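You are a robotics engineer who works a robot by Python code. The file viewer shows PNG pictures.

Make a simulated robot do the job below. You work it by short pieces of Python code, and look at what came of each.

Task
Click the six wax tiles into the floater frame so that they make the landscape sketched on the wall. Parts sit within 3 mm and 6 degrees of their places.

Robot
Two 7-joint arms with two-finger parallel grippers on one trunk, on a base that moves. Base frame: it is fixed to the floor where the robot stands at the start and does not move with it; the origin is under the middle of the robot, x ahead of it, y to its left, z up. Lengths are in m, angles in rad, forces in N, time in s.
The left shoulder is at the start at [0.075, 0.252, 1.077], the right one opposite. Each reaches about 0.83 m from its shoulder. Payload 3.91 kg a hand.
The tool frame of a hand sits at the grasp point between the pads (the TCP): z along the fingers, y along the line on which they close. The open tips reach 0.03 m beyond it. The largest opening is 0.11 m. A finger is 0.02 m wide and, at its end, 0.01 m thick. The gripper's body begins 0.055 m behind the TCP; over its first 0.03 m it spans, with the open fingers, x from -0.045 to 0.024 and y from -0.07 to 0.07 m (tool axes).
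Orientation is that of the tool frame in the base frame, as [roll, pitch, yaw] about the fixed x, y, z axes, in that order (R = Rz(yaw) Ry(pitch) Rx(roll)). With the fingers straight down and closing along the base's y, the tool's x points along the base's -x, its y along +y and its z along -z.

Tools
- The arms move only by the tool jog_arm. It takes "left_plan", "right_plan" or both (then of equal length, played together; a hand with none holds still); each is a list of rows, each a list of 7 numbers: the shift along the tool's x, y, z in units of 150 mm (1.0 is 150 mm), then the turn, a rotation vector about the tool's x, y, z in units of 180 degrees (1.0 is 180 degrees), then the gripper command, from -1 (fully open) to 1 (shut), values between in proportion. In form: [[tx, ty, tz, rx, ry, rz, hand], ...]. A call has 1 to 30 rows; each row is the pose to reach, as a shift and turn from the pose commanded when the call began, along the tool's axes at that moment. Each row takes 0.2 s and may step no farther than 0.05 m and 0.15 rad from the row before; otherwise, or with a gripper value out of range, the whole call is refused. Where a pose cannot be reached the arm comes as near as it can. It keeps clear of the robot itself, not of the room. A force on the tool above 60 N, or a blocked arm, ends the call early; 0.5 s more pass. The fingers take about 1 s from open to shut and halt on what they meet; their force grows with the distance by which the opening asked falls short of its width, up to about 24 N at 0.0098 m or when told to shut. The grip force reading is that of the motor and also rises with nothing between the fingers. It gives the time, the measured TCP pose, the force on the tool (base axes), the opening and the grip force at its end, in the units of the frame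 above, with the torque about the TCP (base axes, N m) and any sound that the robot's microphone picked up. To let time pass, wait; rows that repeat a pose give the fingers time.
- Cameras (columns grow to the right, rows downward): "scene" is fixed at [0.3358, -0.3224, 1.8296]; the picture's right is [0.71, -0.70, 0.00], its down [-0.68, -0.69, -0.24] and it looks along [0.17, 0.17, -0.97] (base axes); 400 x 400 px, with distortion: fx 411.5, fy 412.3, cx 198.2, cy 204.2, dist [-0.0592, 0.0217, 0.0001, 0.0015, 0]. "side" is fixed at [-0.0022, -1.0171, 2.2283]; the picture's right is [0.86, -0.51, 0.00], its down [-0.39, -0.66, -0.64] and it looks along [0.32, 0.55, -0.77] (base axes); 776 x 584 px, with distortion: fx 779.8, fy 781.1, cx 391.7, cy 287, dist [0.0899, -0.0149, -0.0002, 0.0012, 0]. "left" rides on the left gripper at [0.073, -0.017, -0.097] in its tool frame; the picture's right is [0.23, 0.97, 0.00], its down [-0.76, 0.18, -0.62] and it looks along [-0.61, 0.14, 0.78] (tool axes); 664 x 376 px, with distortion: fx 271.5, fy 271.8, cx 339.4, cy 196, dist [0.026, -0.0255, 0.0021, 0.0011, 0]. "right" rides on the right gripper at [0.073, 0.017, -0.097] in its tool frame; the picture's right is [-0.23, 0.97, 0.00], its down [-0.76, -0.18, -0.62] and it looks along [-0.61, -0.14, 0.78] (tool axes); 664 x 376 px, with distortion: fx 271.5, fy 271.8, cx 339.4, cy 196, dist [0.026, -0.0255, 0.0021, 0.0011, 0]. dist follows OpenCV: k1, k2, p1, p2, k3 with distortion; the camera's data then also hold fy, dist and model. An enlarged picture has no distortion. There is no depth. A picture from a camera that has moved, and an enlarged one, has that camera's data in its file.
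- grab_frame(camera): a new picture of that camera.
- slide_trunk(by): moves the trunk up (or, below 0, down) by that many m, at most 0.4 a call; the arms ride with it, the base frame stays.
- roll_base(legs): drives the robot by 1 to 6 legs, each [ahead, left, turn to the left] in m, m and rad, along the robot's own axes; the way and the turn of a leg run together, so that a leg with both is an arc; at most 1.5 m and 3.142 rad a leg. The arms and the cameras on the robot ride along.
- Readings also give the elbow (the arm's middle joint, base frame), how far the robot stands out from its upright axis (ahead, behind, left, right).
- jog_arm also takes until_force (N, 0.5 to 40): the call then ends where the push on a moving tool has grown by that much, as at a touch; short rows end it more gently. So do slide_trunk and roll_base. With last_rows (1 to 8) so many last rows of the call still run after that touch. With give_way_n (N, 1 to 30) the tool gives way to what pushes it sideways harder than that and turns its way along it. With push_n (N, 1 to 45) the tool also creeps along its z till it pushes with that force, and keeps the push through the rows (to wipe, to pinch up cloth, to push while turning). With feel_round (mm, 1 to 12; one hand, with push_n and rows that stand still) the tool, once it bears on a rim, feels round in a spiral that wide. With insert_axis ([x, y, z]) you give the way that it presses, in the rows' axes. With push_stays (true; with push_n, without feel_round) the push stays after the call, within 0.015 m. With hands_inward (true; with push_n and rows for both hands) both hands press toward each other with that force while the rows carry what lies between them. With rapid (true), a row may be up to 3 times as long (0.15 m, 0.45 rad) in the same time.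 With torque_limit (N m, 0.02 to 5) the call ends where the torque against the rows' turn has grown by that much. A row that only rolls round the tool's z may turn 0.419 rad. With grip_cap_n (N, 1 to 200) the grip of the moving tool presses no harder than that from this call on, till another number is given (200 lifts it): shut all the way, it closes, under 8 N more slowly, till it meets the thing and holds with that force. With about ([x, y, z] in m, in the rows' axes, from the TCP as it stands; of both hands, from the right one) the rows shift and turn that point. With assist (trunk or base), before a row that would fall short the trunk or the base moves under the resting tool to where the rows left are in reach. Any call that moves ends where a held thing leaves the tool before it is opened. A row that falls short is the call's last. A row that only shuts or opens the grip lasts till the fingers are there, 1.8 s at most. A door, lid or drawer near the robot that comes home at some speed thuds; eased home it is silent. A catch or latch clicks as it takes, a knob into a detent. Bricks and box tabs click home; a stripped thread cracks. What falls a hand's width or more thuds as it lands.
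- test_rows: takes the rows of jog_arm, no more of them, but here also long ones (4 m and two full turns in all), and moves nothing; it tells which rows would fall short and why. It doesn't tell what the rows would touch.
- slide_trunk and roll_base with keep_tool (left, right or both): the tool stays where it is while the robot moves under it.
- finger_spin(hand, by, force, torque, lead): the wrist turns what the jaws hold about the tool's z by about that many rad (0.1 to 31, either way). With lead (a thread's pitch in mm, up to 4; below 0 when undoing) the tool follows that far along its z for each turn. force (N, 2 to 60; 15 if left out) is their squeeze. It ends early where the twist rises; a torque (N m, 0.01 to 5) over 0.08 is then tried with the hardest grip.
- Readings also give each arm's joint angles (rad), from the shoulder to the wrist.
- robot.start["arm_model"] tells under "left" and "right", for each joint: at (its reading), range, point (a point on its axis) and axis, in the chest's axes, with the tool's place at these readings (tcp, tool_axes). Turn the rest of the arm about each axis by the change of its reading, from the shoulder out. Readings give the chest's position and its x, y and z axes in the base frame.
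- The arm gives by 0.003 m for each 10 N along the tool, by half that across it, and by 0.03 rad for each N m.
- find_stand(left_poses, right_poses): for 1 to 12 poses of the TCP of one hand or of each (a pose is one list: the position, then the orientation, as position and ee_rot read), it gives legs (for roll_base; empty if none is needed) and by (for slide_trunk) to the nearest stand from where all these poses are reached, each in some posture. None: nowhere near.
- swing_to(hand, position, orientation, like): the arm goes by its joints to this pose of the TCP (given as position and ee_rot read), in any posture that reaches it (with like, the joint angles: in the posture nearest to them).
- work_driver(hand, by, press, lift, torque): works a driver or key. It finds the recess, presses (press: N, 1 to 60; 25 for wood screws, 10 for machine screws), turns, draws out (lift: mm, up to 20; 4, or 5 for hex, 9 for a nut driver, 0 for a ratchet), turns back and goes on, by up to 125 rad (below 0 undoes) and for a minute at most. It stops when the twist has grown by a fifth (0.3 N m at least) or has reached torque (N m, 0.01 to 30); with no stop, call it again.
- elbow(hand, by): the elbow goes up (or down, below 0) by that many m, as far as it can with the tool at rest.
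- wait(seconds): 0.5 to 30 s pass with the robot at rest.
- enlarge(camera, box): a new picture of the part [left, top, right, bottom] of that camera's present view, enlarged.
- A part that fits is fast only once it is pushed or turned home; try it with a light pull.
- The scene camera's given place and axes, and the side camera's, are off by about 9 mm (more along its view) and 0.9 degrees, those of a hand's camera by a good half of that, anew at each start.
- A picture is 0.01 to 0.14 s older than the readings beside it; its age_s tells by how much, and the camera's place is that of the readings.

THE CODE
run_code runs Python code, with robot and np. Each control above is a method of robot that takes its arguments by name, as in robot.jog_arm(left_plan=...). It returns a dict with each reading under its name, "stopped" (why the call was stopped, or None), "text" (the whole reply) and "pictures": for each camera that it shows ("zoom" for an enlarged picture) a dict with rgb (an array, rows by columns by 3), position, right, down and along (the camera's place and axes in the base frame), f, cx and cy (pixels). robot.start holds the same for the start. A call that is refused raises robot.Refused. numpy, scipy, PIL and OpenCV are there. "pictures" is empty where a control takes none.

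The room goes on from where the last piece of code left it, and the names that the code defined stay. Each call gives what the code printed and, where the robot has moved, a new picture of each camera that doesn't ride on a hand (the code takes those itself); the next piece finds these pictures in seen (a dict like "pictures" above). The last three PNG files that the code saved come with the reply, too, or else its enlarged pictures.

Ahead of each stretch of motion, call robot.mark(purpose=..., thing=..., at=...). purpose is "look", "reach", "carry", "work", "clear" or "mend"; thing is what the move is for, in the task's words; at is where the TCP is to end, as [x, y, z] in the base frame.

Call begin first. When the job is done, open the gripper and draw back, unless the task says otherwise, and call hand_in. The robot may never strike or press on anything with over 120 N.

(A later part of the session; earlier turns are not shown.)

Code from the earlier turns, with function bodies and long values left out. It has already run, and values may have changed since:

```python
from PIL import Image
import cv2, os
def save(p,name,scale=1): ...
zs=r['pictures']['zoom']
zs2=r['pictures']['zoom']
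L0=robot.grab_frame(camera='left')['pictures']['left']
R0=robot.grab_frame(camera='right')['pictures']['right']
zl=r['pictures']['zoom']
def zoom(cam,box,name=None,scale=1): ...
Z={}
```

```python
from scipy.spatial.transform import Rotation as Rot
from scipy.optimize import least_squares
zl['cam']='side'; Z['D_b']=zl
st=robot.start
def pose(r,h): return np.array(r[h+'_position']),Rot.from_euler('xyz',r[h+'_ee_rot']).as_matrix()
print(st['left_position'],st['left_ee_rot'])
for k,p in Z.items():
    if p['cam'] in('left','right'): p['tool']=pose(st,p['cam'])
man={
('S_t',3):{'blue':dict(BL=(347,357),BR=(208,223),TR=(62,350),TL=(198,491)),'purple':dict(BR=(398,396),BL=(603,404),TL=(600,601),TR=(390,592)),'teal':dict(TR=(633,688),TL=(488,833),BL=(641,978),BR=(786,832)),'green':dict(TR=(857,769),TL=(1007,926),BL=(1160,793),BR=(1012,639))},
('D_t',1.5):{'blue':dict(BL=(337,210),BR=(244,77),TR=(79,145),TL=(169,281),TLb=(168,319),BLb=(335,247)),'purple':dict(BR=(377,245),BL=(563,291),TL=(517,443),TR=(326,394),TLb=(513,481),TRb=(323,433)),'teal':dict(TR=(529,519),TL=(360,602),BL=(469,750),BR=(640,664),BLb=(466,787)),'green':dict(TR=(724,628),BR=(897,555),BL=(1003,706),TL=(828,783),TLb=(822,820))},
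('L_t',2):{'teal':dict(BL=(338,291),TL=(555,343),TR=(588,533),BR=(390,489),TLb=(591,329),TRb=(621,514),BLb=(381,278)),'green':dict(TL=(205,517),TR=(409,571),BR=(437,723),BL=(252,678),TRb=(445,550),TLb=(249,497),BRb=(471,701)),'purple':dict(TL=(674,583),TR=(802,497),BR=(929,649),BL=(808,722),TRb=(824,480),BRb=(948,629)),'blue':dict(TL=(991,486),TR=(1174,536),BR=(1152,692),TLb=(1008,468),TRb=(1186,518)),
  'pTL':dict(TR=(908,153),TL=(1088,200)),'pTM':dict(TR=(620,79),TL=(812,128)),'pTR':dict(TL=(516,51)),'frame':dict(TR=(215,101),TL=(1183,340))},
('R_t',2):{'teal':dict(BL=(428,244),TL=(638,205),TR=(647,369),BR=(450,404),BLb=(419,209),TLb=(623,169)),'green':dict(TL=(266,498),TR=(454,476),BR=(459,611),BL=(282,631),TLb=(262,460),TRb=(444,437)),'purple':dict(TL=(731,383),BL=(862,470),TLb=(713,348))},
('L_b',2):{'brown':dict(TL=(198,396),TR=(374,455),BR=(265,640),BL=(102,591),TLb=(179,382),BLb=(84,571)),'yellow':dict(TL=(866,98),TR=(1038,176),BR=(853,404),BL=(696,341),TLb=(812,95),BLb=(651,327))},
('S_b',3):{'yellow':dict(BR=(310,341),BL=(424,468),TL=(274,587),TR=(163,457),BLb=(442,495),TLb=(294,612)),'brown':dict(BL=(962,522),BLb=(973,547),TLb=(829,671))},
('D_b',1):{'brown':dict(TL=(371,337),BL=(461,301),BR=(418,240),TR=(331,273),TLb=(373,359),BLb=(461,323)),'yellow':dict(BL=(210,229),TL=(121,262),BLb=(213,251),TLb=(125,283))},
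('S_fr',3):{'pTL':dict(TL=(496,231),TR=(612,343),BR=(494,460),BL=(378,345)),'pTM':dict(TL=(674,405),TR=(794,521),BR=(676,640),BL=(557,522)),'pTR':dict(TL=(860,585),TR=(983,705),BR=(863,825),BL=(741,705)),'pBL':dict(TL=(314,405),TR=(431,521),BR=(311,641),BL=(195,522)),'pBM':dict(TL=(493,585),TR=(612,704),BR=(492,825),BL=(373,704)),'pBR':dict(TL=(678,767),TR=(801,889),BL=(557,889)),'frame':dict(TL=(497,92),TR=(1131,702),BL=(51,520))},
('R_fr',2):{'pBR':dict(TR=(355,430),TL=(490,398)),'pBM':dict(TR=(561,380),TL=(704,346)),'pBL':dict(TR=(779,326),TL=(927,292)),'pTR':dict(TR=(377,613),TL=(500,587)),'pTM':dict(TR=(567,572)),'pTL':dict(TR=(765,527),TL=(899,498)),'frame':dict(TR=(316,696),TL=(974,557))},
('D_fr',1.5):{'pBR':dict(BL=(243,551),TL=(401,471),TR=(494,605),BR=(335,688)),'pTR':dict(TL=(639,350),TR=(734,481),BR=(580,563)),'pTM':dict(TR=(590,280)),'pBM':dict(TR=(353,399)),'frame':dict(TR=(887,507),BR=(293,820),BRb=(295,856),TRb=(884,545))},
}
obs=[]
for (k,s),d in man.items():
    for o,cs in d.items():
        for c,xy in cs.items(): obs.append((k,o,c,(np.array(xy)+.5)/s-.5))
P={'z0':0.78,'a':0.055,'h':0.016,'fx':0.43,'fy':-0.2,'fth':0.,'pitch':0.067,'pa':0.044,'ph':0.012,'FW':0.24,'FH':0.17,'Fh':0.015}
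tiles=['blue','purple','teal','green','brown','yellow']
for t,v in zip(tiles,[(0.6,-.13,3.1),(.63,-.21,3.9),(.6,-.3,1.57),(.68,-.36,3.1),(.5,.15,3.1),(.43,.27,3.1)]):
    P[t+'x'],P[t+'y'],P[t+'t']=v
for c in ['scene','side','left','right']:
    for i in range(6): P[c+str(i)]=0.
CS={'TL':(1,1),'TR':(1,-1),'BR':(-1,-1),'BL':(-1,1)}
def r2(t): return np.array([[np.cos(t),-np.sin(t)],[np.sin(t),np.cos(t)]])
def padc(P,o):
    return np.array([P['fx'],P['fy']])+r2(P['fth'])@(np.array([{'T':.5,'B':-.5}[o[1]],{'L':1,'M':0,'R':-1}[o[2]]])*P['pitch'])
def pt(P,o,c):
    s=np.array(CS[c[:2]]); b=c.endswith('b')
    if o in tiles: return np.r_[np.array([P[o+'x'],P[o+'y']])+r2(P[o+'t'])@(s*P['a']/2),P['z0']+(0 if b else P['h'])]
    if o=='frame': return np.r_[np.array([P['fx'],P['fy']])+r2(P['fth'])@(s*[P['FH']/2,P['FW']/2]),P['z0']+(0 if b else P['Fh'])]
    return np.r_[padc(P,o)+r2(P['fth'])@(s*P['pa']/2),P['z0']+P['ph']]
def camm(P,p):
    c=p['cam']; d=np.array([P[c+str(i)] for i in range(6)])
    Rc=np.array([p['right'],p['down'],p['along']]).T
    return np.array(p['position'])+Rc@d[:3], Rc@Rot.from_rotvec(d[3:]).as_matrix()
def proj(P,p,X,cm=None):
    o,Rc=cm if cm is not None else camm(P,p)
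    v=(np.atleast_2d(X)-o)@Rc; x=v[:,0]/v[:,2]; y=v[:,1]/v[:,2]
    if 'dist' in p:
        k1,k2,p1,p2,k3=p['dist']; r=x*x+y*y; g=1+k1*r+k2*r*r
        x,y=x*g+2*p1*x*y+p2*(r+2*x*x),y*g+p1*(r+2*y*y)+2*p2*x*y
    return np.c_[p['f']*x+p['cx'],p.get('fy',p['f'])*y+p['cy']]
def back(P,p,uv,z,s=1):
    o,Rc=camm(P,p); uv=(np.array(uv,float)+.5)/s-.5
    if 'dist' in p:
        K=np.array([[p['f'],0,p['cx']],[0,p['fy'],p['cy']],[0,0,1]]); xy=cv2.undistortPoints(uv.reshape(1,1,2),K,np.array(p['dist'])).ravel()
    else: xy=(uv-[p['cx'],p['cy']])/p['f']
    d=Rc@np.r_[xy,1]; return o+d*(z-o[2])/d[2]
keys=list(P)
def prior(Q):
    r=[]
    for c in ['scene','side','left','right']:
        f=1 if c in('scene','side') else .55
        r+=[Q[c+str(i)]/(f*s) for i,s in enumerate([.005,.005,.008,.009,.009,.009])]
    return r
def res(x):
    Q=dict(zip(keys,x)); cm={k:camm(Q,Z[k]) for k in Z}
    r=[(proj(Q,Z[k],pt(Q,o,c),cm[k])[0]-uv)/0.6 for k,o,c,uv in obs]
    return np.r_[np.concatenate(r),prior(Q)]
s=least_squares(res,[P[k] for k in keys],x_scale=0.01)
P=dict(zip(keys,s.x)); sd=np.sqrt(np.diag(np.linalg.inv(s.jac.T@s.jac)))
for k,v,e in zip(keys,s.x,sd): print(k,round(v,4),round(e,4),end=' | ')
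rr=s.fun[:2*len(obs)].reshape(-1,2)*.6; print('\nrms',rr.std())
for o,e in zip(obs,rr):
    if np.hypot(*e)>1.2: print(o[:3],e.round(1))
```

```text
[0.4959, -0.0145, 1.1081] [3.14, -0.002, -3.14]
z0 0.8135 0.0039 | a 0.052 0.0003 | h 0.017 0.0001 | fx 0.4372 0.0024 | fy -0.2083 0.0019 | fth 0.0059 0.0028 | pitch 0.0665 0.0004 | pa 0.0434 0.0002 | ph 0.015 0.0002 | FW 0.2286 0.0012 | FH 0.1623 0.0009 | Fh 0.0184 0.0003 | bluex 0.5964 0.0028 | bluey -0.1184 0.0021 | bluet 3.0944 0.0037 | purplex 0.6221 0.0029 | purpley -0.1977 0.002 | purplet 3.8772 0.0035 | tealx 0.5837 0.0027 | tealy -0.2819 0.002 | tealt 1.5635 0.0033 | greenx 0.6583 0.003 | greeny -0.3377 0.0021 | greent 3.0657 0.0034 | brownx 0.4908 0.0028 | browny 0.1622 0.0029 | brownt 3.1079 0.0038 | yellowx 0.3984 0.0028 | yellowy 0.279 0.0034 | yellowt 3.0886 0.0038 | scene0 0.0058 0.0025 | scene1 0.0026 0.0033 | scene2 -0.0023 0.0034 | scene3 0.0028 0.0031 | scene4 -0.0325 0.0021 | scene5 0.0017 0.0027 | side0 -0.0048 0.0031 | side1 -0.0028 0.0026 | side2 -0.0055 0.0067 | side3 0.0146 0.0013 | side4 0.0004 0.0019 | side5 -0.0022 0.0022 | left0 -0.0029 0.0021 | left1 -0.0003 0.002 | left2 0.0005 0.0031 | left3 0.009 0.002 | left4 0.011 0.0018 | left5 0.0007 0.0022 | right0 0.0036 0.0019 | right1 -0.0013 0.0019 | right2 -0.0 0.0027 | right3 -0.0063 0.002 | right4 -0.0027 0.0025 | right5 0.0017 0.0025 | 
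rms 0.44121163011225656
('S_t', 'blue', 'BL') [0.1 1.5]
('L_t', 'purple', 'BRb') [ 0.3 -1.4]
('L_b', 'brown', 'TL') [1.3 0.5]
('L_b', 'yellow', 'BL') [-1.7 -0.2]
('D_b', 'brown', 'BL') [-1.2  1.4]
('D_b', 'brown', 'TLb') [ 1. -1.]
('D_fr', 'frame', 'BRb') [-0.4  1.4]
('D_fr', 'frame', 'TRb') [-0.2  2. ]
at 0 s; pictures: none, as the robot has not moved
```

```python
zs['cam']='scene'; zs2['cam']='side'; L0['cam']='left'; R0['cam']='right'
S0=dict(st['pictures']['scene'],cam='scene'); D0=dict(st['pictures']['side'],cam='side')
def ray(p,uv,s=1):
    o,_=camm(P,p); X=back(P,p,uv,o[2]-1,s); d=X-o; return o,d/np.linalg.norm(d)
def tri(*rs):
    A=np.zeros((3,3));b=np.zeros(3)
    for o,d in rs: M=np.eye(3)-np.outer(d,d);A+=M;b+=M@o
    X=np.linalg.solve(A,b); return X.round(4),[round(np.linalg.norm(np.cross(X-o,d)),4) for o,d in rs]
print('sketch corners',tri(ray(zs,(42,45)),ray(zs2,(253,48))),tri(ray(zs,(361,318)),ray(zs2,(533,346))),tri(ray(zs,(270,386)),ray(zs2,(486,539))),tri(ray(zs,(27,171)),ray(zs2,(237,251))))
print('table corner',back(P,Z['R_t'],(159,676),P['z0'],2),back(P,Z['L_t'],(178,701),P['z0'],2),back(P,D0,(383,491),P['z0']))
print('easel foot',back(P,Z['D_b'],(327,167),P['z0']),back(P,Z['L_b'],(535,645),P['z0'],2))
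def ortho(p,z,x0,x1,y0,y1,res=0.0005):
    xs=np.arange(x1,x0,-res); ys=np.arange(y1,y0,-res)
    X,Y=np.meshgrid(xs,ys,indexing='ij'); uv=proj(P,p,np.c_[X.ravel(),Y.ravel(),np.full(X.size,z)]).astype(np.float32).reshape(X.shape+(2,))
    return cv2.remap(p['rgb'],uv[...,0],uv[...,1],cv2.INTER_CUBIC)
H=cv2.getPerspectiveTransform(np.float32([(253,48),(533,346),(486,539),(237,251)]),np.float32([(20,60),(920,60),(920,680),(20,680)]))
save(cv2.warpPerspective(zs2['rgb'],H,(940,700)),'a.png')
save(ortho(L0,P['z0']+.017,.33,.75,-.42,.42,.0007),'b.png')
Z['D_e']=zoom('side',[220,30,420,260],'c.png',1.5)
```

```text
sketch corners (array([ 0.7114, -0.039 ,  1.1363]), [np.float64(0.0001), np.float64(0.0001)]) (array([ 0.7101, -0.3752,  1.1384]), [np.float64(0.0003), np.float64(0.0003)]) (array([ 0.7138, -0.3726,  0.9118]), [np.float64(0.0), np.float64(0.0)]) (array([ 0.7112, -0.0399,  0.9134]), [np.float64(0.0003), np.float64(0.0003)])
table corner [ 0.70870896 -0.40757425  0.81351598] [ 0.70888862 -0.40691283  0.81351598] [ 0.32912007 -0.41435317  0.81351598]
easel foot [0.50552232 0.27752088 0.81351598] [0.50450377 0.27784621 0.81351598]
at 0 s; pictures: a.png, b.png, c.png
```

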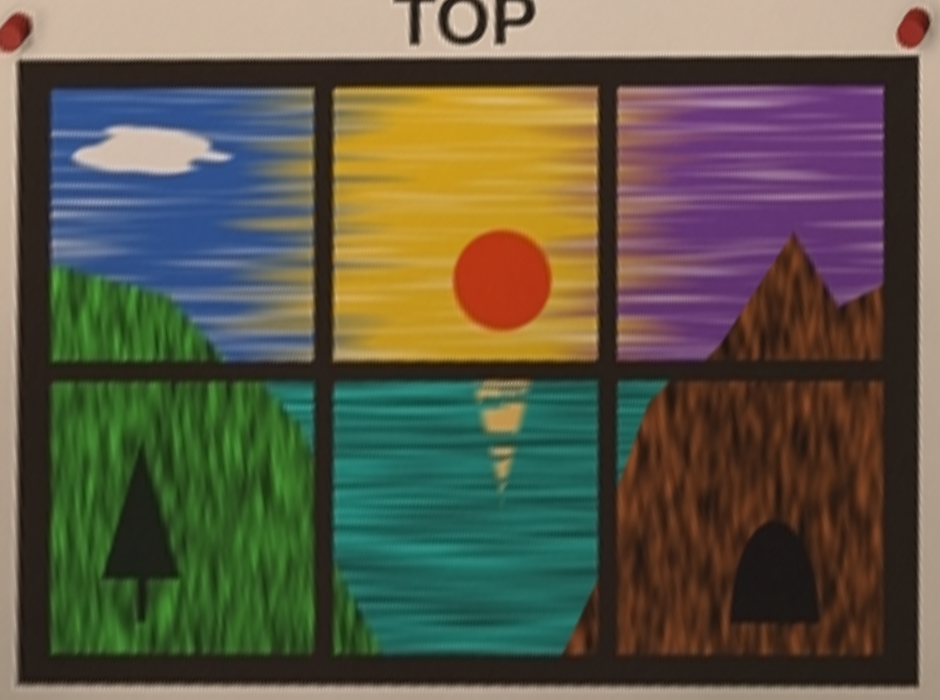

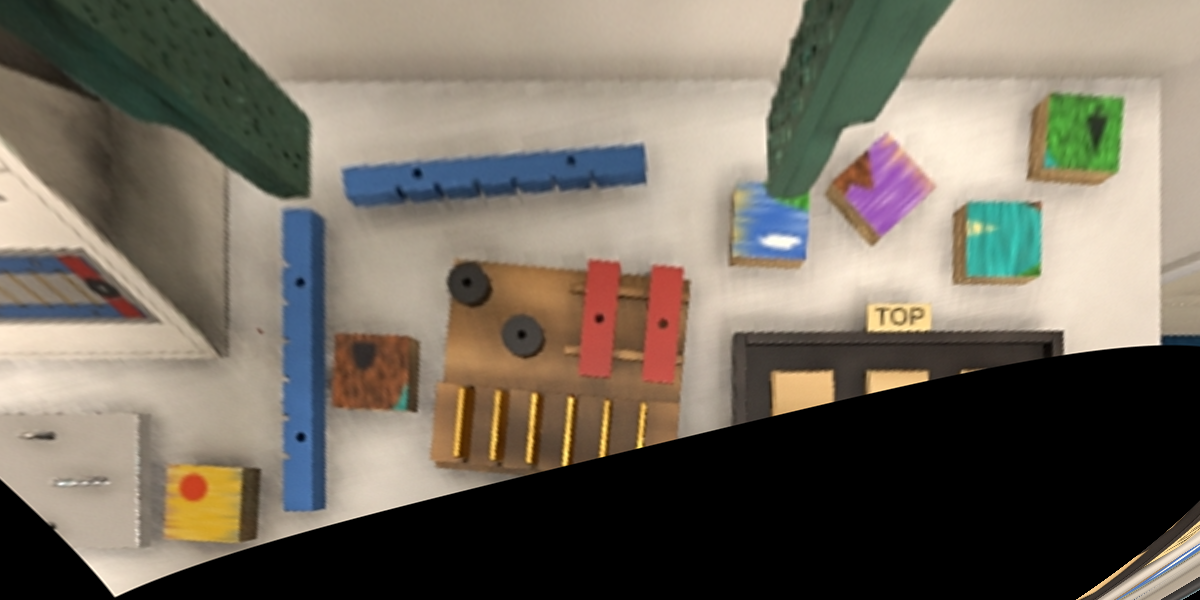

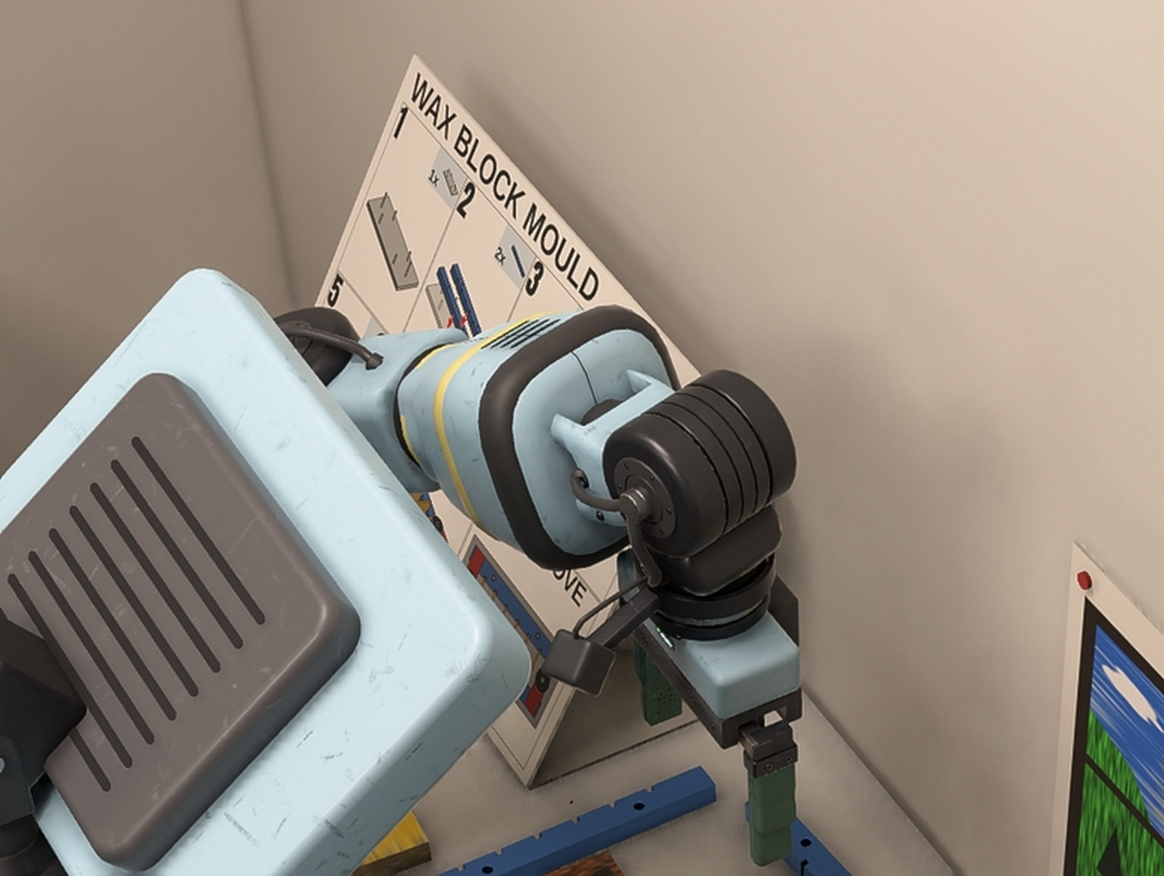

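```python
AM=st['arm_model']
def fk(h,q,r=None):
    r=r or last
    m=AM[h]; T=np.eye(4); pts=[];axs=[]
    for i in range(7):
        p=np.array(m['point'][i]); a=np.array(m['axis'][i]); a=a/np.linalg.norm(a)
        pts.append(T[:3,:3]@p+T[:3,3]); axs.append(T[:3,:3]@a)
        R=Rot.from_rotvec(a*(q[i]-m['at'][i])).as_matrix(); J=np.eye(4); J[:3,:3]=R; J[:3,3]=p-R@p; T=T@J
    C=np.array(r['chest axes']).T; c=np.array(r['chest position'])
    Rt=Rot.from_matrix(np.array(m['tool_axes']).T).as_matrix()
    return c+C@(T[:3,:3]@m['tcp']+T[:3,3]), C@T[:3,:3]@Rt, c+np.array(pts)@C.T, np.array(axs)@C.T
last=st
for h in('left','right'):
    p,R,pts,ax=fk(h,st[h+'_joint angles']); print(p.round(4),R.round(3),pts.round(3))
Z['D_h']=zoom('side',[305,120,400,265],'a.png',2)
Z['S_h']=zoom('scene',[90,25,200,160],'b.png',3)
Z['D_f']=zoom('side',[345,205,400,265],'c.png',1.5)
```

```text
[ 0.4964 -0.0145  1.1083] [[-1.     0.001  0.001]
 [ 0.001  1.    -0.   ]
 [-0.001 -0.    -1.   ]] [[ 0.075  0.182  1.077]
 [ 0.075  0.252  1.077]
 [ 0.17   0.26   1.105]
 [ 0.393  0.251  1.179]
 [ 0.445  0.173  1.221]
 [ 0.496 -0.014  1.298]
 [ 0.496 -0.014  1.243]]
[ 0.3518 -0.3599  1.1558] [[-1.    -0.     0.001]
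 [-0.     1.     0.001]
 [-0.001  0.001 -1.   ]] [[ 0.075 -0.182  1.077]
 [ 0.075 -0.252  1.077]
 [ 0.078 -0.338  1.127]
 [ 0.109 -0.53   1.259]
 [ 0.194 -0.489  1.3  ]
 [ 0.352 -0.36   1.346]
 [ 0.352 -0.36   1.291]]
at 0 s; pictures: a.png, b.png, c.png
```

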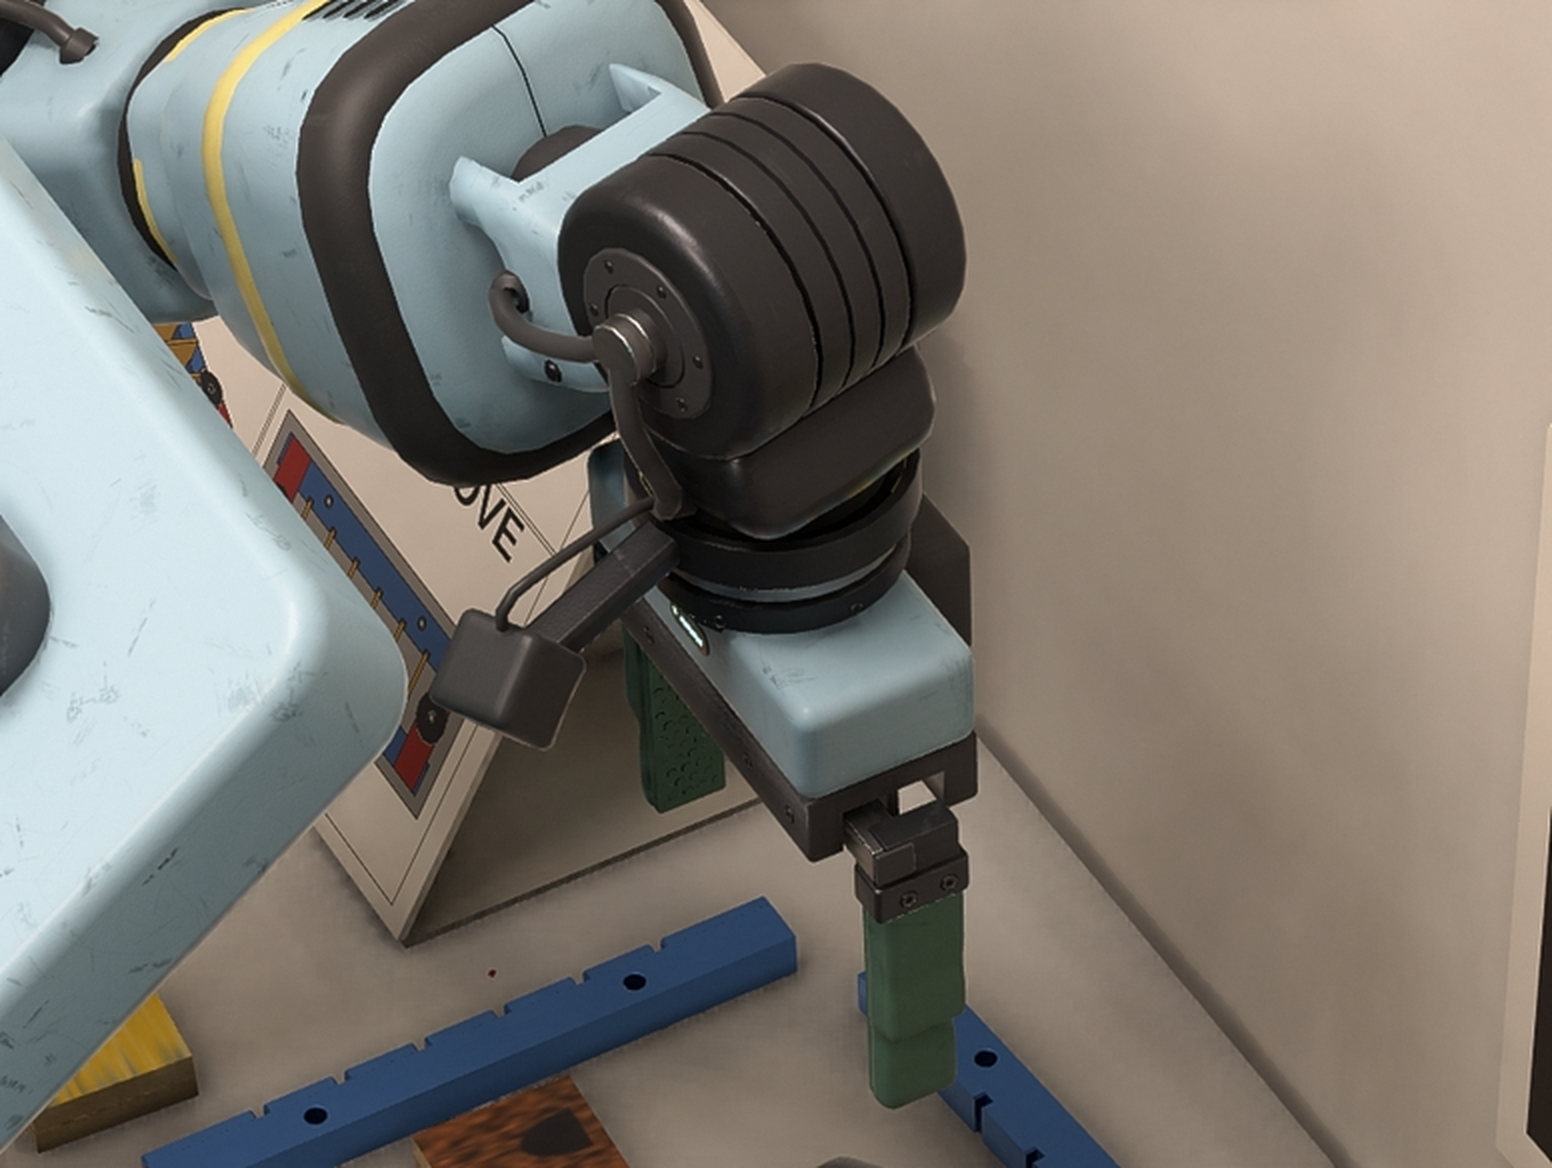

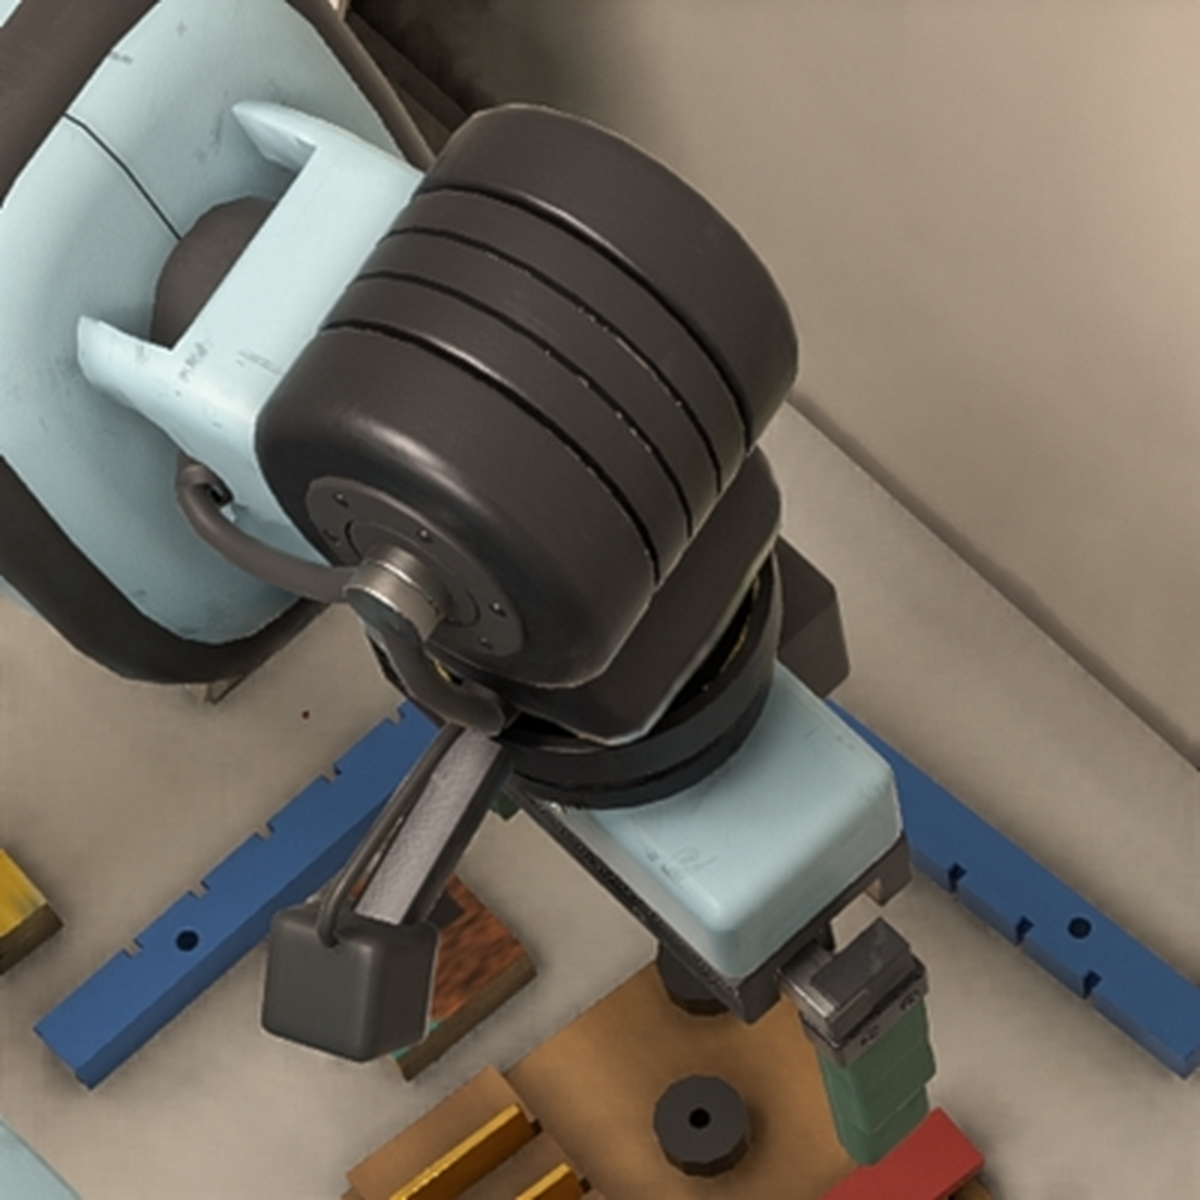

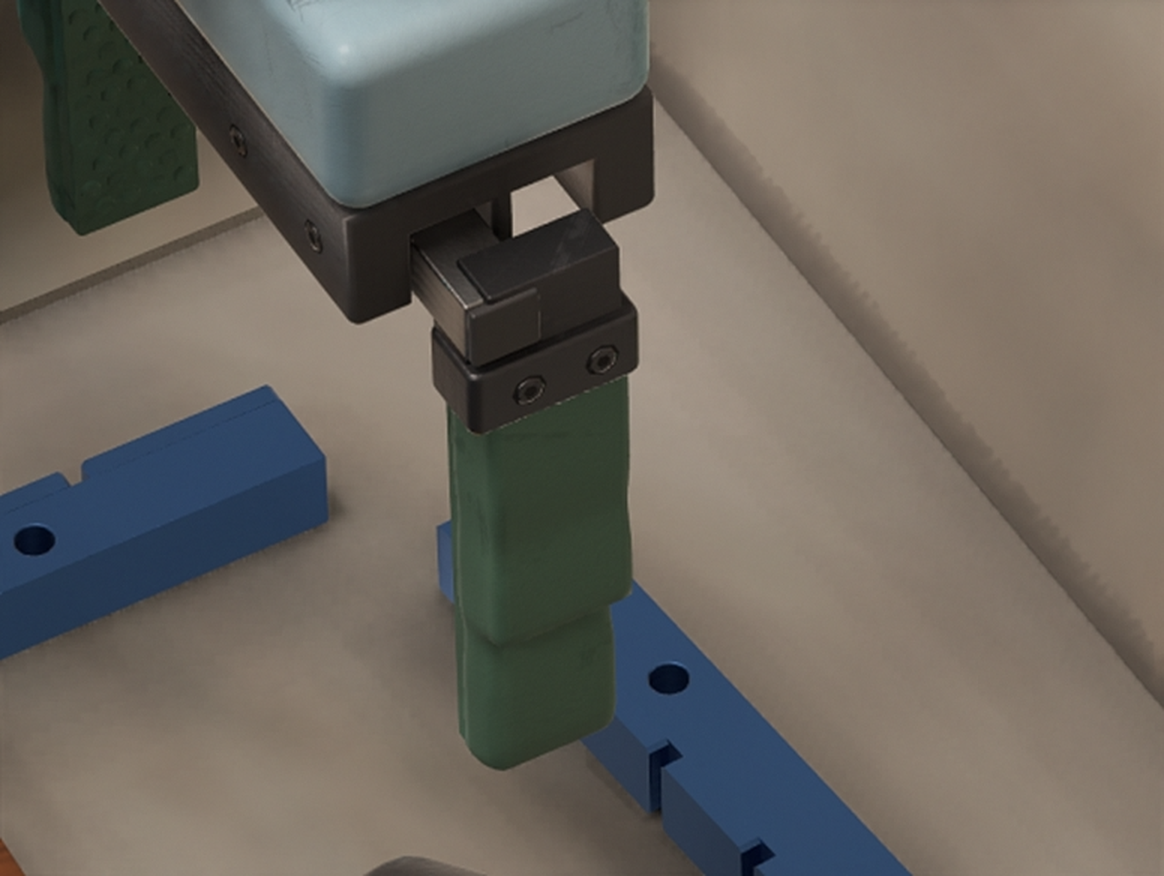

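```python
R_DEF=np.diag([-1.,1,-1])
def Rz(a): return Rot.from_euler('z',a).as_matrix()
def Rtool(psi,tilt=0.): # degrees; tilt>0 leans the wrist toward tool +x (camera side)
    return Rz(np.radians(psi))@Rot.from_euler('y',-np.radians(tilt)).as_matrix()@R_DEF
def ik(h,p,R,q0,n=60):
    q=np.array(q0,float); lo,hi=np.array(AM[h]['range']).T
    for it in range(n):
        pp,RR,pts,ax=fk(h,q); e=np.r_[p-pp,.3*Rot.from_matrix(R@RR.T).as_rotvec()]
        if np.linalg.norm(e)<1e-4: break
        J=np.r_[np.cross(ax,pp-pts).T,.3*ax.T]
        w=np.clip(np.minimum(q-lo,hi-q)/.3,.02,1)
        dq=w*(J.T@np.linalg.solve((J*w)@J.T+1e-4*np.eye(6),e)); dq*=min(1,.2/np.abs(dq).max()); q=np.clip(q+dq,lo+.02,hi-.02)
    return q,np.linalg.norm(e),pts
def sim(h,q,wps,verbose=True):
    for a,b in zip(wps[:-1],wps[1:]):
        a=np.array(a,float);b=np.array(b,float);em=0
        for t in np.linspace(0,1,9)[1:]:
            w=a+(b-a)*t; q,e,pts=ik(h,w[:3],Rtool(w[3],w[4]),q); em=max(em,e)
        if verbose: print(b.round(3),'q',q.round(2),'err',round(em,4),'elb',pts[3].round(2))
    return q
print(Rtool(0,10).round(2))
zg=P['z0']+.034; zp=zg+.008; zh=zg+.06
def T(t): return [P[t+'x'],P[t+'y']]
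seq=[('teal',0,'pBM',-90,0),('green',-4,'pBL',-180,10),('purple',-228,'pTR',-90,0),('blue',-93,'pTL',-270,0),('brown',-272,'pBR',-90,0)]
w=[list(st['right_position'])+[0,0]]
for t,a,pd,b,tl in seq: w+=[T(t)+[zg,a,tl],list(padc(P,pd))+[zp,b,tl]]
sim('right',st['right_joint angles'],w)
print()
w=[list(st['left_position'])+[0,0]]
for t,a,pd,b,tl in [('yellow',87,'pTM',270,0),('brown',268,'pBR',90,0)]: w+=[T(t)+[zg,a,tl],list(padc(P,pd))+[zp,b,tl]]
sim('left',st['left_joint angles'],w)
def eul(R): return list(Rot.from_matrix(R).as_euler('xyz'))
rp=[]
for t,a,pd,b,tl in seq: rp+=[T(t)+[zg]+eul(Rtool(a,tl)),list(padc(P,pd))+[zp]+eul(Rtool(b,tl))]
lp=[T('yellow')+[zg]+eul(Rtool(87)),list(padc(P,'pTM'))+[zp]+eul(Rtool(270))]
print(robot.find_stand(left_poses=np.array(lp).tolist(),right_poses=np.array(rp).tolist())['text'])
```

```text
[[-0.98  0.    0.17]
 [ 0.    1.    0.  ]
 [-0.17  0.   -0.98]]
[ 0.584 -0.282  0.848  0.     0.   ] q [-0.6   2.55  0.75  1.49 -1.12  1.07 -2.51] err 0.0001 elb [ 0.35 -0.42  1.17]
[  0.404  -0.209   0.856 -90.      0.   ] q [-0.32  2.55  0.6   2.24 -1.35  0.85 -0.3 ] err 0.0001 elb [ 0.31 -0.42  1.24]
[ 0.658 -0.338  0.848 -4.    10.   ] q [-0.71  2.52  0.83  1.22 -1.2   1.01 -2.61] err 0.0 elb [ 0.35 -0.43  1.14]
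[ 4.04e-01 -1.42e-01  8.56e-01 -1.80e+02  1.00e+01] q [-0.7   2.55  1.08  2.07 -1.28  1.22  1.32] err 0.0001 elb [ 0.35 -0.42  1.16]
[ 6.22e-01 -1.98e-01  8.48e-01 -2.28e+02  0.00e+00] q [-1.1   2.55  1.57  1.28 -1.62  1.52  1.61] err 0.0519 elb [ 0.37 -0.41  1.06]
[  0.471  -0.275   0.856 -90.      0.   ] q [-1.09  2.14  1.55  2.   -1.63  1.52 -0.57] err 0.0118 elb [ 0.28 -0.52  1.06]
[  0.596  -0.118   0.848 -93.      0.   ] q [-1.1   2.55  1.57  1.39 -1.63  1.53 -0.54] err 0.1136 elb [ 0.37 -0.41  1.06]
[ 4.70e-01 -1.42e-01  8.56e-01 -2.70e+02  0.00e+00] q [-1.11  2.49  1.58  1.94 -1.65  1.55  2.86] err 0.0924 elb [ 0.36 -0.43  1.05]
[ 4.91e-01  1.62e-01  8.48e-01 -2.72e+02  0.00e+00] q [-1.13  2.55  1.6   1.63 -1.68  1.61  2.98] err 0.3579 elb [ 0.37 -0.41  1.05]
[  0.404  -0.275   0.856 -90.      0.   ] q [-1.11  2.02  1.56  2.25 -1.66  1.52 -0.45] err 0.3225 elb [ 0.25 -0.54  1.06]

[ 0.398  0.279  0.848 87.     0.   ] q [ 1.81  1.13 -1.36  2.26 -1.71  1.6  -0.51] err 0.0001 elb [0.24 0.54 1.03]
[ 4.70e-01 -2.08e-01  8.56e-01  2.70e+02  0.00e+00] q [ 2.04 -0.38 -1.57  0.87 -1.65  1.55  2.88] err 0.0425 elb [0.37 0.1  1.05]
[4.91e-01 1.62e-01 8.48e-01 2.68e+02 0.00e+00] q [ 1.95  0.67 -1.48  1.88 -1.7   1.6   2.73] err 0.0001 elb [0.35 0.44 1.03]
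[ 0.404 -0.275  0.856 90.     0.   ] q [ 2.02 -0.38 -1.57  0.87 -1.67  1.56 -0.11] err 0.1489 elb [0.37 0.1  1.05]
legs: None
by: None
at 0 s; pictures: scene, side
```

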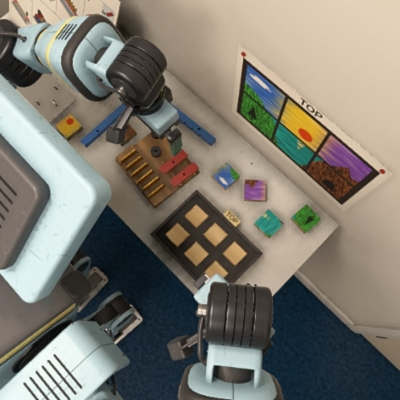

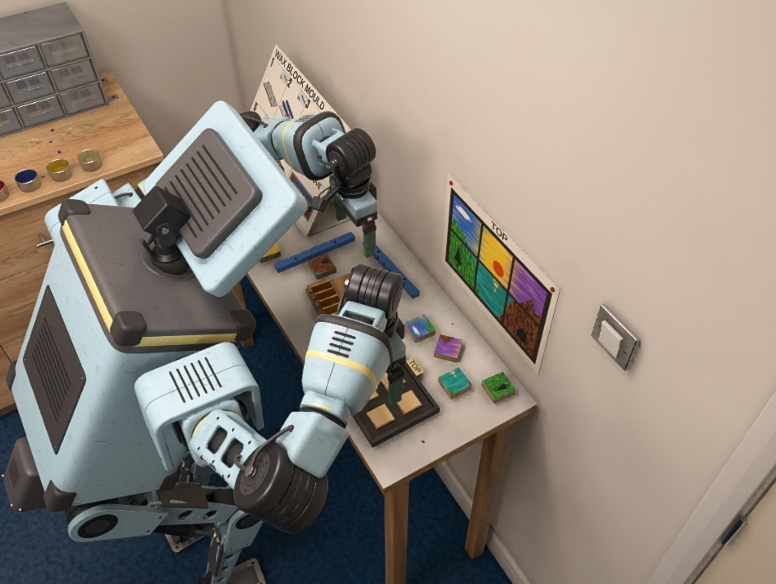

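```python
def ik(h,p,R,q0,n=80):
    q=np.array(q0,float); lo,hi=np.array(AM[h]['range']).T; lo=lo+.03; hi=hi-.03; q=np.clip(q,lo,hi)
    for it in range(n):
        pp,RR,pts,ax=fk(h,q); e=np.r_[p-pp,.3*Rot.from_matrix(R@RR.T).as_rotvec()]
        if np.linalg.norm(e)<1e-4: break
        J=np.r_[np.cross(ax,pp-pts).T,.3*ax.T]; w=np.ones(7)
        for k in range(4):
            dq=w*(J.T@np.linalg.solve((J*w)@J.T+1e-4*np.eye(6),e)); dq*=min(1,.2/np.abs(dq).max())
            bad=((q>=hi-1e-6)&(dq>0))|((q<=lo+1e-6)&(dq<0))
            if not bad.any(): break
            w[bad]=0
        q=np.clip(q+dq,lo,hi)
    return q,np.linalg.norm(e),pts
w=[list(st['right_position'])+[0,0]]
for t,a,pd,b,tl in seq: w+=[T(t)+[zg,a,tl],list(padc(P,pd))+[zp,b,tl]]
sim('right',st['right_joint angles'],w)
print()
wl=[list(st['left_position'])+[0,0]]
for t,a,pd,b,tl in [('yellow',87,'pTM',270,0),('brown',268,'pBR',90,0)]: wl+=[T(t)+[zg,a,tl],list(padc(P,pd))+[zp,b,tl]]
sim('left',st['left_joint angles'],wl)
def row(p0,R0,p,R,g):
    return list(R0.T@(np.array(p)-p0)/.15)+list(Rot.from_matrix(R0.T@R).as_rotvec()/np.pi)+[g]
def trows(h,ws):
    p0,R0_=pose(last,h); rows=[]
    for a,b in zip(ws[:-1],ws[1:]):
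        a=np.array(a,float);b=np.array(b,float)
        for t in (.5,1): 
            v=a+(b-a)*t; rows.append([float(x) for x in row(p0,R0_,v[:3],Rtool(v[3],v[4]),0)])
    try: print(robot.test_rows(**{h+'_plan':rows})['text'])
    except robot.Refused as e: print('refused',e)
trows('right',w[:8]); trows('left',wl)
```

```text
[ 0.584 -0.282  0.848  0.     0.   ] q [-0.61  2.54  0.77  1.49 -1.14  1.08 -2.51] err 0.0 elb [ 0.34 -0.42  1.17]
[  0.404  -0.209   0.856 -90.      0.   ] q [-0.32  2.54  0.62  2.24 -1.36  0.86 -0.29] err 0.0 elb [ 0.31 -0.43  1.24]
[ 0.658 -0.338  0.848 -4.    10.   ] q [-0.73  2.51  0.87  1.22 -1.23  1.03 -2.61] err 0.0 elb [ 0.35 -0.43  1.14]
[ 4.04e-01 -1.42e-01  8.56e-01 -1.80e+02  1.00e+01] q [-0.72  2.54  1.11  2.07 -1.3   1.24  1.32] err 0.0001 elb [ 0.35 -0.42  1.15]
[ 6.22e-01 -1.98e-01  8.48e-01 -2.28e+02  0.00e+00] q [-1.12  2.54  1.61  1.36 -1.65  1.51  1.65] err 0.0341 elb [ 0.37 -0.42  1.08]
[  0.471  -0.275   0.856 -90.      0.   ] q [-1.11  2.14  1.57  2.   -1.64  1.53 -0.57] err 0.0109 elb [ 0.28 -0.52  1.06]
[  0.596  -0.118   0.848 -93.      0.   ] q [-1.12  2.54  1.6   1.54 -1.66  1.48 -0.47] err 0.0756 elb [ 0.37 -0.42  1.08]
[ 4.70e-01 -1.42e-01  8.56e-01 -2.70e+02  0.00e+00] q [-1.12  2.49  1.59  1.94 -1.66  1.56  2.86] err 0.0633 elb [ 0.36 -0.43  1.05]
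[ 4.91e-01  1.62e-01  8.48e-01 -2.72e+02  0.00e+00] q [-0.97  2.54  1.39  1.94 -1.58  1.06  2.97] err 0.2503 elb [ 0.36 -0.42  1.05]
[  0.404  -0.275   0.856 -90.      0.   ] q [-1.1   2.02  1.55  2.25 -1.65  1.52 -0.45] err 0.2323 elb [ 0.25 -0.54  1.06]

[ 0.398  0.279  0.848 87.     0.   ] q [ 1.93  1.14 -1.5   2.26 -1.69  1.55 -0.5 ] err 0.0001 elb [0.24 0.54 1.05]
[ 4.70e-01 -2.08e-01  8.56e-01  2.70e+02  0.00e+00] q [ 2.08 -0.37 -1.64  0.96 -1.57  1.49  2.95] err 0.022 elb [0.37 0.1  1.04]
[4.91e-01 1.62e-01 8.48e-01 2.68e+02 0.00e+00] q [ 1.81  0.65 -1.3   1.88 -1.78  1.72  2.71] err 0.0 elb [0.35 0.43 1.  ]
[ 0.404 -0.275  0.856 90.     0.   ] q [ 1.98 -0.37 -1.53  1.11 -1.73  1.54  0.08] err 0.0869 elb [0.37 0.1  1.07]
right hand would fall short: row 9, 10, 11, 14 (row 9: joint 7 at its end (1 is at the shoulder); short by 0.032 m and 1.623 rad; another posture of the arm reaches the last pose; with assist the robot looks for a place from which the rows are in reach)
left hand would fall short: row 4, 5, 6, 7, 8 (row 4: the arm would meet the robot's body; short by 0.043 m and 0.82 rad; no clear posture reaches the last pose from here; it does with the base 0.0 m ahead and -0.1 to the left; with assist the robot looks for a place from which the rows are in reach)
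at 0 s; pictures: scene, side
```

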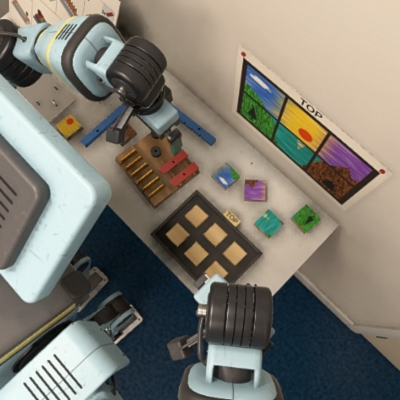

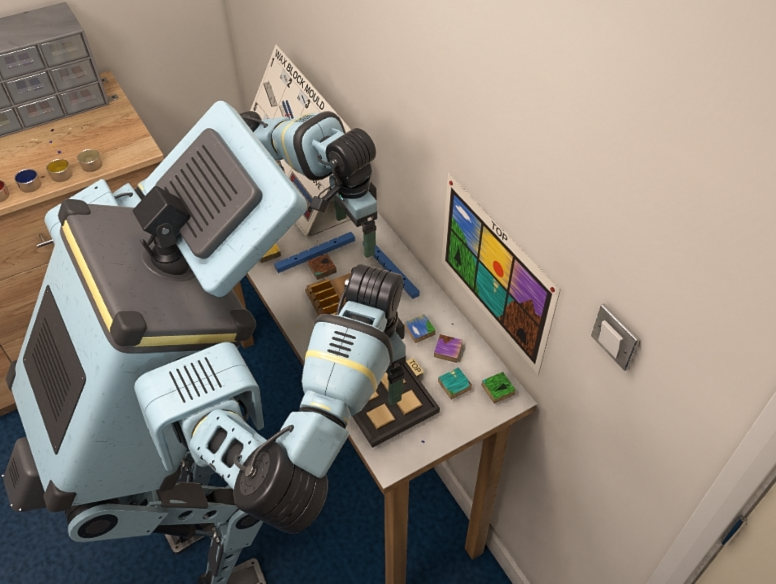

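```python
from scipy.ndimage import map_coordinates, gaussian_filter1d
from PIL import ImageDraw
ORD=['TL','TR','BR','BL']; pads=['pTL','pTM','pTR','pBL','pBM','pBR']
P['fl']=0.008
SN={}   # snapshots of hand cameras: id -> tool pose
def new_snap(h,r):
    sid='s%d'%len(SN); SN[sid]=(h,)+pose(r,h)
    for i in range(6): P[sid+'_%d'%i]=0.
    return sid
sL=new_snap('left',st); sR=new_snap('right',st)
for k,p in Z.items():
    if p['cam'] in('left','right'): p['sid']=sL if p['cam']=='left' else sR
def toolm(P,sid):
    h,p,R=SN[sid]; d=np.array([P[sid+'_%d'%i] for i in range(6)]); dR=Rot.from_rotvec(d[3:]).as_matrix()
    return p+d[:3],dR@R,dR
def camm(P,p):
    c=p['cam']; d=np.array([P[c+str(i)] for i in range(6)])
    Rc=np.array([p['right'],p['down'],p['along']]).T
    o,Rc=np.array(p['position'])+Rc@d[:3], Rc@Rot.from_rotvec(d[3:]).as_matrix()
    if 'sid' in p:
        pp,RR,dR=toolm(P,p['sid']); o=pp+dR@(o-SN[p['sid']][1]); Rc=dR@Rc
    return o,Rc
pt0=pt
HELD={}  # name -> nominal (centre, axes) of the tile in the tool frame
def heldm(P,o):
    c,R=HELD[o]; d=np.array([P[o+str(i)] for i in range(6)]); return c+d[:3],Rot.from_rotvec(d[3:]).as_matrix()@R
def pt(P,o,c,p=None):
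    s=np.array(CS[c[:2]]); b=c.endswith('b')
    if o in HELD:
        pp,RR,_=toolm(P,p['hsid']); cc,Rt=heldm(P,o)
        return pp+RR@(cc+Rt@np.r_[s*P['a']/2,(-.5 if b else .5)*P['h']])
    if o.startswith('in_'):
        return np.r_[np.array([P[o+'x'],P[o+'y']])+r2(P[o+'t'])@(s*P['a']/2),P['z0']+P[o+'z']+(0 if b else P['h'])]
    X=pt0(P,o,c)
    if o in pads and b: X[2]=P['z0']+P['fl']
    return X
def edges(P,p,o):
    oc,_=camm(P,p); out=[]; ctr=np.mean([pt(P,o,c,p) for c in ORD],0)
    for i in range(4):
        a,b=ORD[i],ORD[(i+1)%4]; m=(pt(P,o,a,p)+pt(P,o,b,p))/2; n=m-ctr; n/=np.linalg.norm(n)
        v=oc-m; sl=(v@n)/v[2]
        if o in pads:
            if -.75<sl<.04: out.append((a,b))
        elif o=='frame':
            if sl<0: out.append((a,b))
        elif sl<0 or sl>.15: out.append((a,b))
    return out
def meas(p,o,mm=1.0,skip=()):
    img=p['rgb'].astype(np.float32); Hh,W=img.shape[:2]; out=[]; oc,Rc=camm(P,p)
    for a,b in edges(P,p,o):
        if (o,a) in skip: continue
        XA,XB=pt(P,o,a,p),pt(P,o,b,p)
        if min((XA-oc)@Rc[:,2],(XB-oc)@Rc[:,2])<.03: continue
        A,B=proj(P,p,[XA,XB]); Ln=np.linalg.norm(B-A); t=(B-A)/Ln; n=np.array([-t[1],t[0]])
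        w=max(2.5,mm*1e-3*p['f']/(((XA+XB)/2-oc)@Rc[:,2])); ss=np.arange(-w-3,w+3,.25); good=[]
        for u in np.linspace(.08,.92,28):
            c=A+(B-A)*u
            if not(w+4<c[0]<W-w-5 and w+4<c[1]<Hh-w-5): continue
            q=c+ss[:,None,None]*n+np.linspace(-1.5,1.5,4)[None,:,None]*t
            pr=np.stack([map_coordinates(img[...,k],[q[...,1],q[...,0]],order=1).mean(1) for k in range(3)],1)
            g=np.linalg.norm(gaussian_filter1d(pr,3,axis=0,order=1),axis=1)*4; j=12+np.argmax(g[12:-12])
            if g[j]>5 and 12<j<len(g)-13: good.append((u,ss[j]+.25*.5*(g[j-1]-g[j+1])/(g[j-1]-2*g[j]+g[j+1]-1e-9)))
        if len(good)<11: continue
        G=np.array(good); best=None
        for i in range(len(G)):
            for j in range(i+5,len(G)):
                k=(G[j,1]-G[i,1])/(G[j,0]-G[i,0])
                if abs(k)/Ln>.05: continue
                inl=np.abs(G[i,1]+k*(G[:,0]-G[i,0])-G[:,1])<.4
                if best is None or inl.sum()>best.sum(): best=inl
        if best is None or best.sum()<11: continue
        k=np.polyfit(G[best,0],G[best,1],1); us=[G[best,0].min(),G[best,0].max()]
        out.append((p,o,a,b,np.array([A+(B-A)*u+n*np.polyval(k,u) for u in us])))
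    return out
def zoom_on(full,o,margin=1.35,hsid=None):
    if hsid: full['hsid']=hsid
    X=np.array([pt(P,o,c,full) for c in ORD]); oc,Rc=camm(P,full); v=(X-oc)@Rc
    if (v[:,2]<.03).any() or (np.hypot(v[:,0],v[:,1])/v[:,2]>1.7).any(): return None
    uv=proj(P,full,X); c=(uv.min(0)+uv.max(0))/2; hw=(uv.max(0)-uv.min(0))/2*margin+3
    Hh,W=full['rgb'].shape[:2]; hw=np.maximum(hw,[W/12,Hh/12])
    if not(0<c[0]<W and 0<c[1]<Hh): return None
    box=[int(max(0,c[0]-hw[0])),int(max(0,c[1]-hw[1])),int(min(W,c[0]+hw[0])),int(min(Hh,c[1]+hw[1]))]
    p=zoom(full['cam'],box)
    for k in('sid','hsid'):
        if k in full: p[k]=full[k]
    return p
def sheet(items,name,w=440,cols=3):
    ims=[]
    for p,o,es in items:
        im=Image.fromarray(p['rgb']).copy(); d=ImageDraw.Draw(im)
        for q in proj(P,p,[pt(P,o,c,p) for c in ORD]): d.ellipse([q[0]-2,q[1]-2,q[0]+2,q[1]+2],fill=(0,255,255))
        for e in es: d.line([tuple(e[4][0]),tuple(e[4][1])],fill=(255,0,0),width=2)
        d.text((3,3),p['cam']+' '+o,fill=(255,255,0)); s=min(w/im.width,w*.75/im.height); ims.append(im.resize((int(im.width*s),int(im.height*s)),Image.LANCZOS))
    hh=max(i.height for i in ims); S=Image.new('RGB',(w*cols,hh*((len(ims)+cols-1)//cols)))
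    for i,im in enumerate(ims): S.paste(im,(w*(i%cols),hh*(i//cols)))
    S.save(name)
EO=[]
def survey(full,objs,mm=1.0):
    it=[]
    for o in objs:
        p=zoom_on(full,o)
        if p is not None: it.append((p,o,meas(p,o,mm)))
    return it
PRI={}
def fit(show=()):
    global P,SD
    keys=list(P)
    def res(x):
        Q=dict(zip(keys,x)); cm={}
        def gc(p):
            k=(p['cam'],p.get('sid'))
            if k not in cm: cm[k]=camm(Q,p)
            return cm[k]
        pc={}
        def gp(o,c,p):
            k=(o,c,p.get('hsid') if o in HELD else None)
            if k not in pc: pc[k]=pt(Q,o,c,p)
            return pc[k]
        r=[(proj(Q,Z[k],gp(o,c,Z[k]),gc(Z[k]))[0]-uv)/1.0 for k,o,c,uv in obs]
        for p,o,a,b,q in EO:
            A,B=proj(Q,p,[gp(o,a,p),gp(o,b,p)],gc(p)); t=(B-A)/np.hypot(*(B-A)); r.append((q-A)@[-t[1],t[0]]/.6)
        r=np.concatenate(r); r=np.sign(r)*np.sqrt(4*np.log1p(r*r/4))
        pr=prior(Q)+[(Q['fl']-.008)/.002]+[Q[s+'_%d'%i]/(.0005 if i<3 else .0015) for s in SN for i in range(6)]+[(Q[k]-m)/s for k,(m,s) in PRI.items()]
        return np.r_[r,pr]
    s=least_squares(res,[P[k] for k in keys],x_scale=0.01,max_nfev=12,ftol=1e-4)
    P=dict(zip(keys,s.x)); SD=dict(zip(keys,np.sqrt(np.diag(np.linalg.pinv(s.jac.T@s.jac)))))
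    e=s.fun[2*len(obs):2*len(obs)+2*len(EO)]; print('edges',len(EO),'rms',(e.std()*.6).round(2),'out',(np.abs(e)>2.5).sum())
    print(' | '.join('%s %.4f±%.4f'%(k,P[k],SD[k]) for k in keys if any(k==x or (x.endswith('*') and k.startswith(x[:-1])) for x in show)))
L0['sid']=sL; R0['sid']=sR
it=survey(S0,['blue','purple','teal','green','yellow']+pads[:5])+survey(D0,['blue','purple','teal','green','brown','pBR','pTR'])+survey(L0,tiles)+survey(R0,['teal','green']+pads)
for x in it: EO+=x[2]
sheet(it,'a.png',w=280,cols=6)
import time; t0=time.time()
fit(['z0','a','h','fx','fy','fth','pitch','pa','ph','teal*','green*']); print(time.time()-t0)
print('wheel front',back(P,S0,(142,318),0.1),back(P,S0,(107,275),.1),'leg',back(P,D0,(390,500),.78))
```

```text
edges 88 rms 0.26 out 0
z0 0.8125±0.0039 | a 0.0521±0.0003 | h 0.0171±0.0002 | fx 0.4371±0.0023 | fy -0.2085±0.0019 | fth 0.0059±0.0028 | pitch 0.0665±0.0004 | pa 0.0435±0.0002 | ph 0.0154±0.0003 | tealx 0.5837±0.0027 | tealy -0.2821±0.0020 | tealt 1.5641±0.0032 | greenx 0.6584±0.0030 | greeny -0.3381±0.0021 | greent 3.0677±0.0032
2.076587438583374
wheel front [ 0.10973383 -0.15530852  0.1       ] [0.12188937 0.07672254 0.1       ] leg [ 0.33929434 -0.42414726  0.78      ]
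at 0 s; pictures: a.png
```

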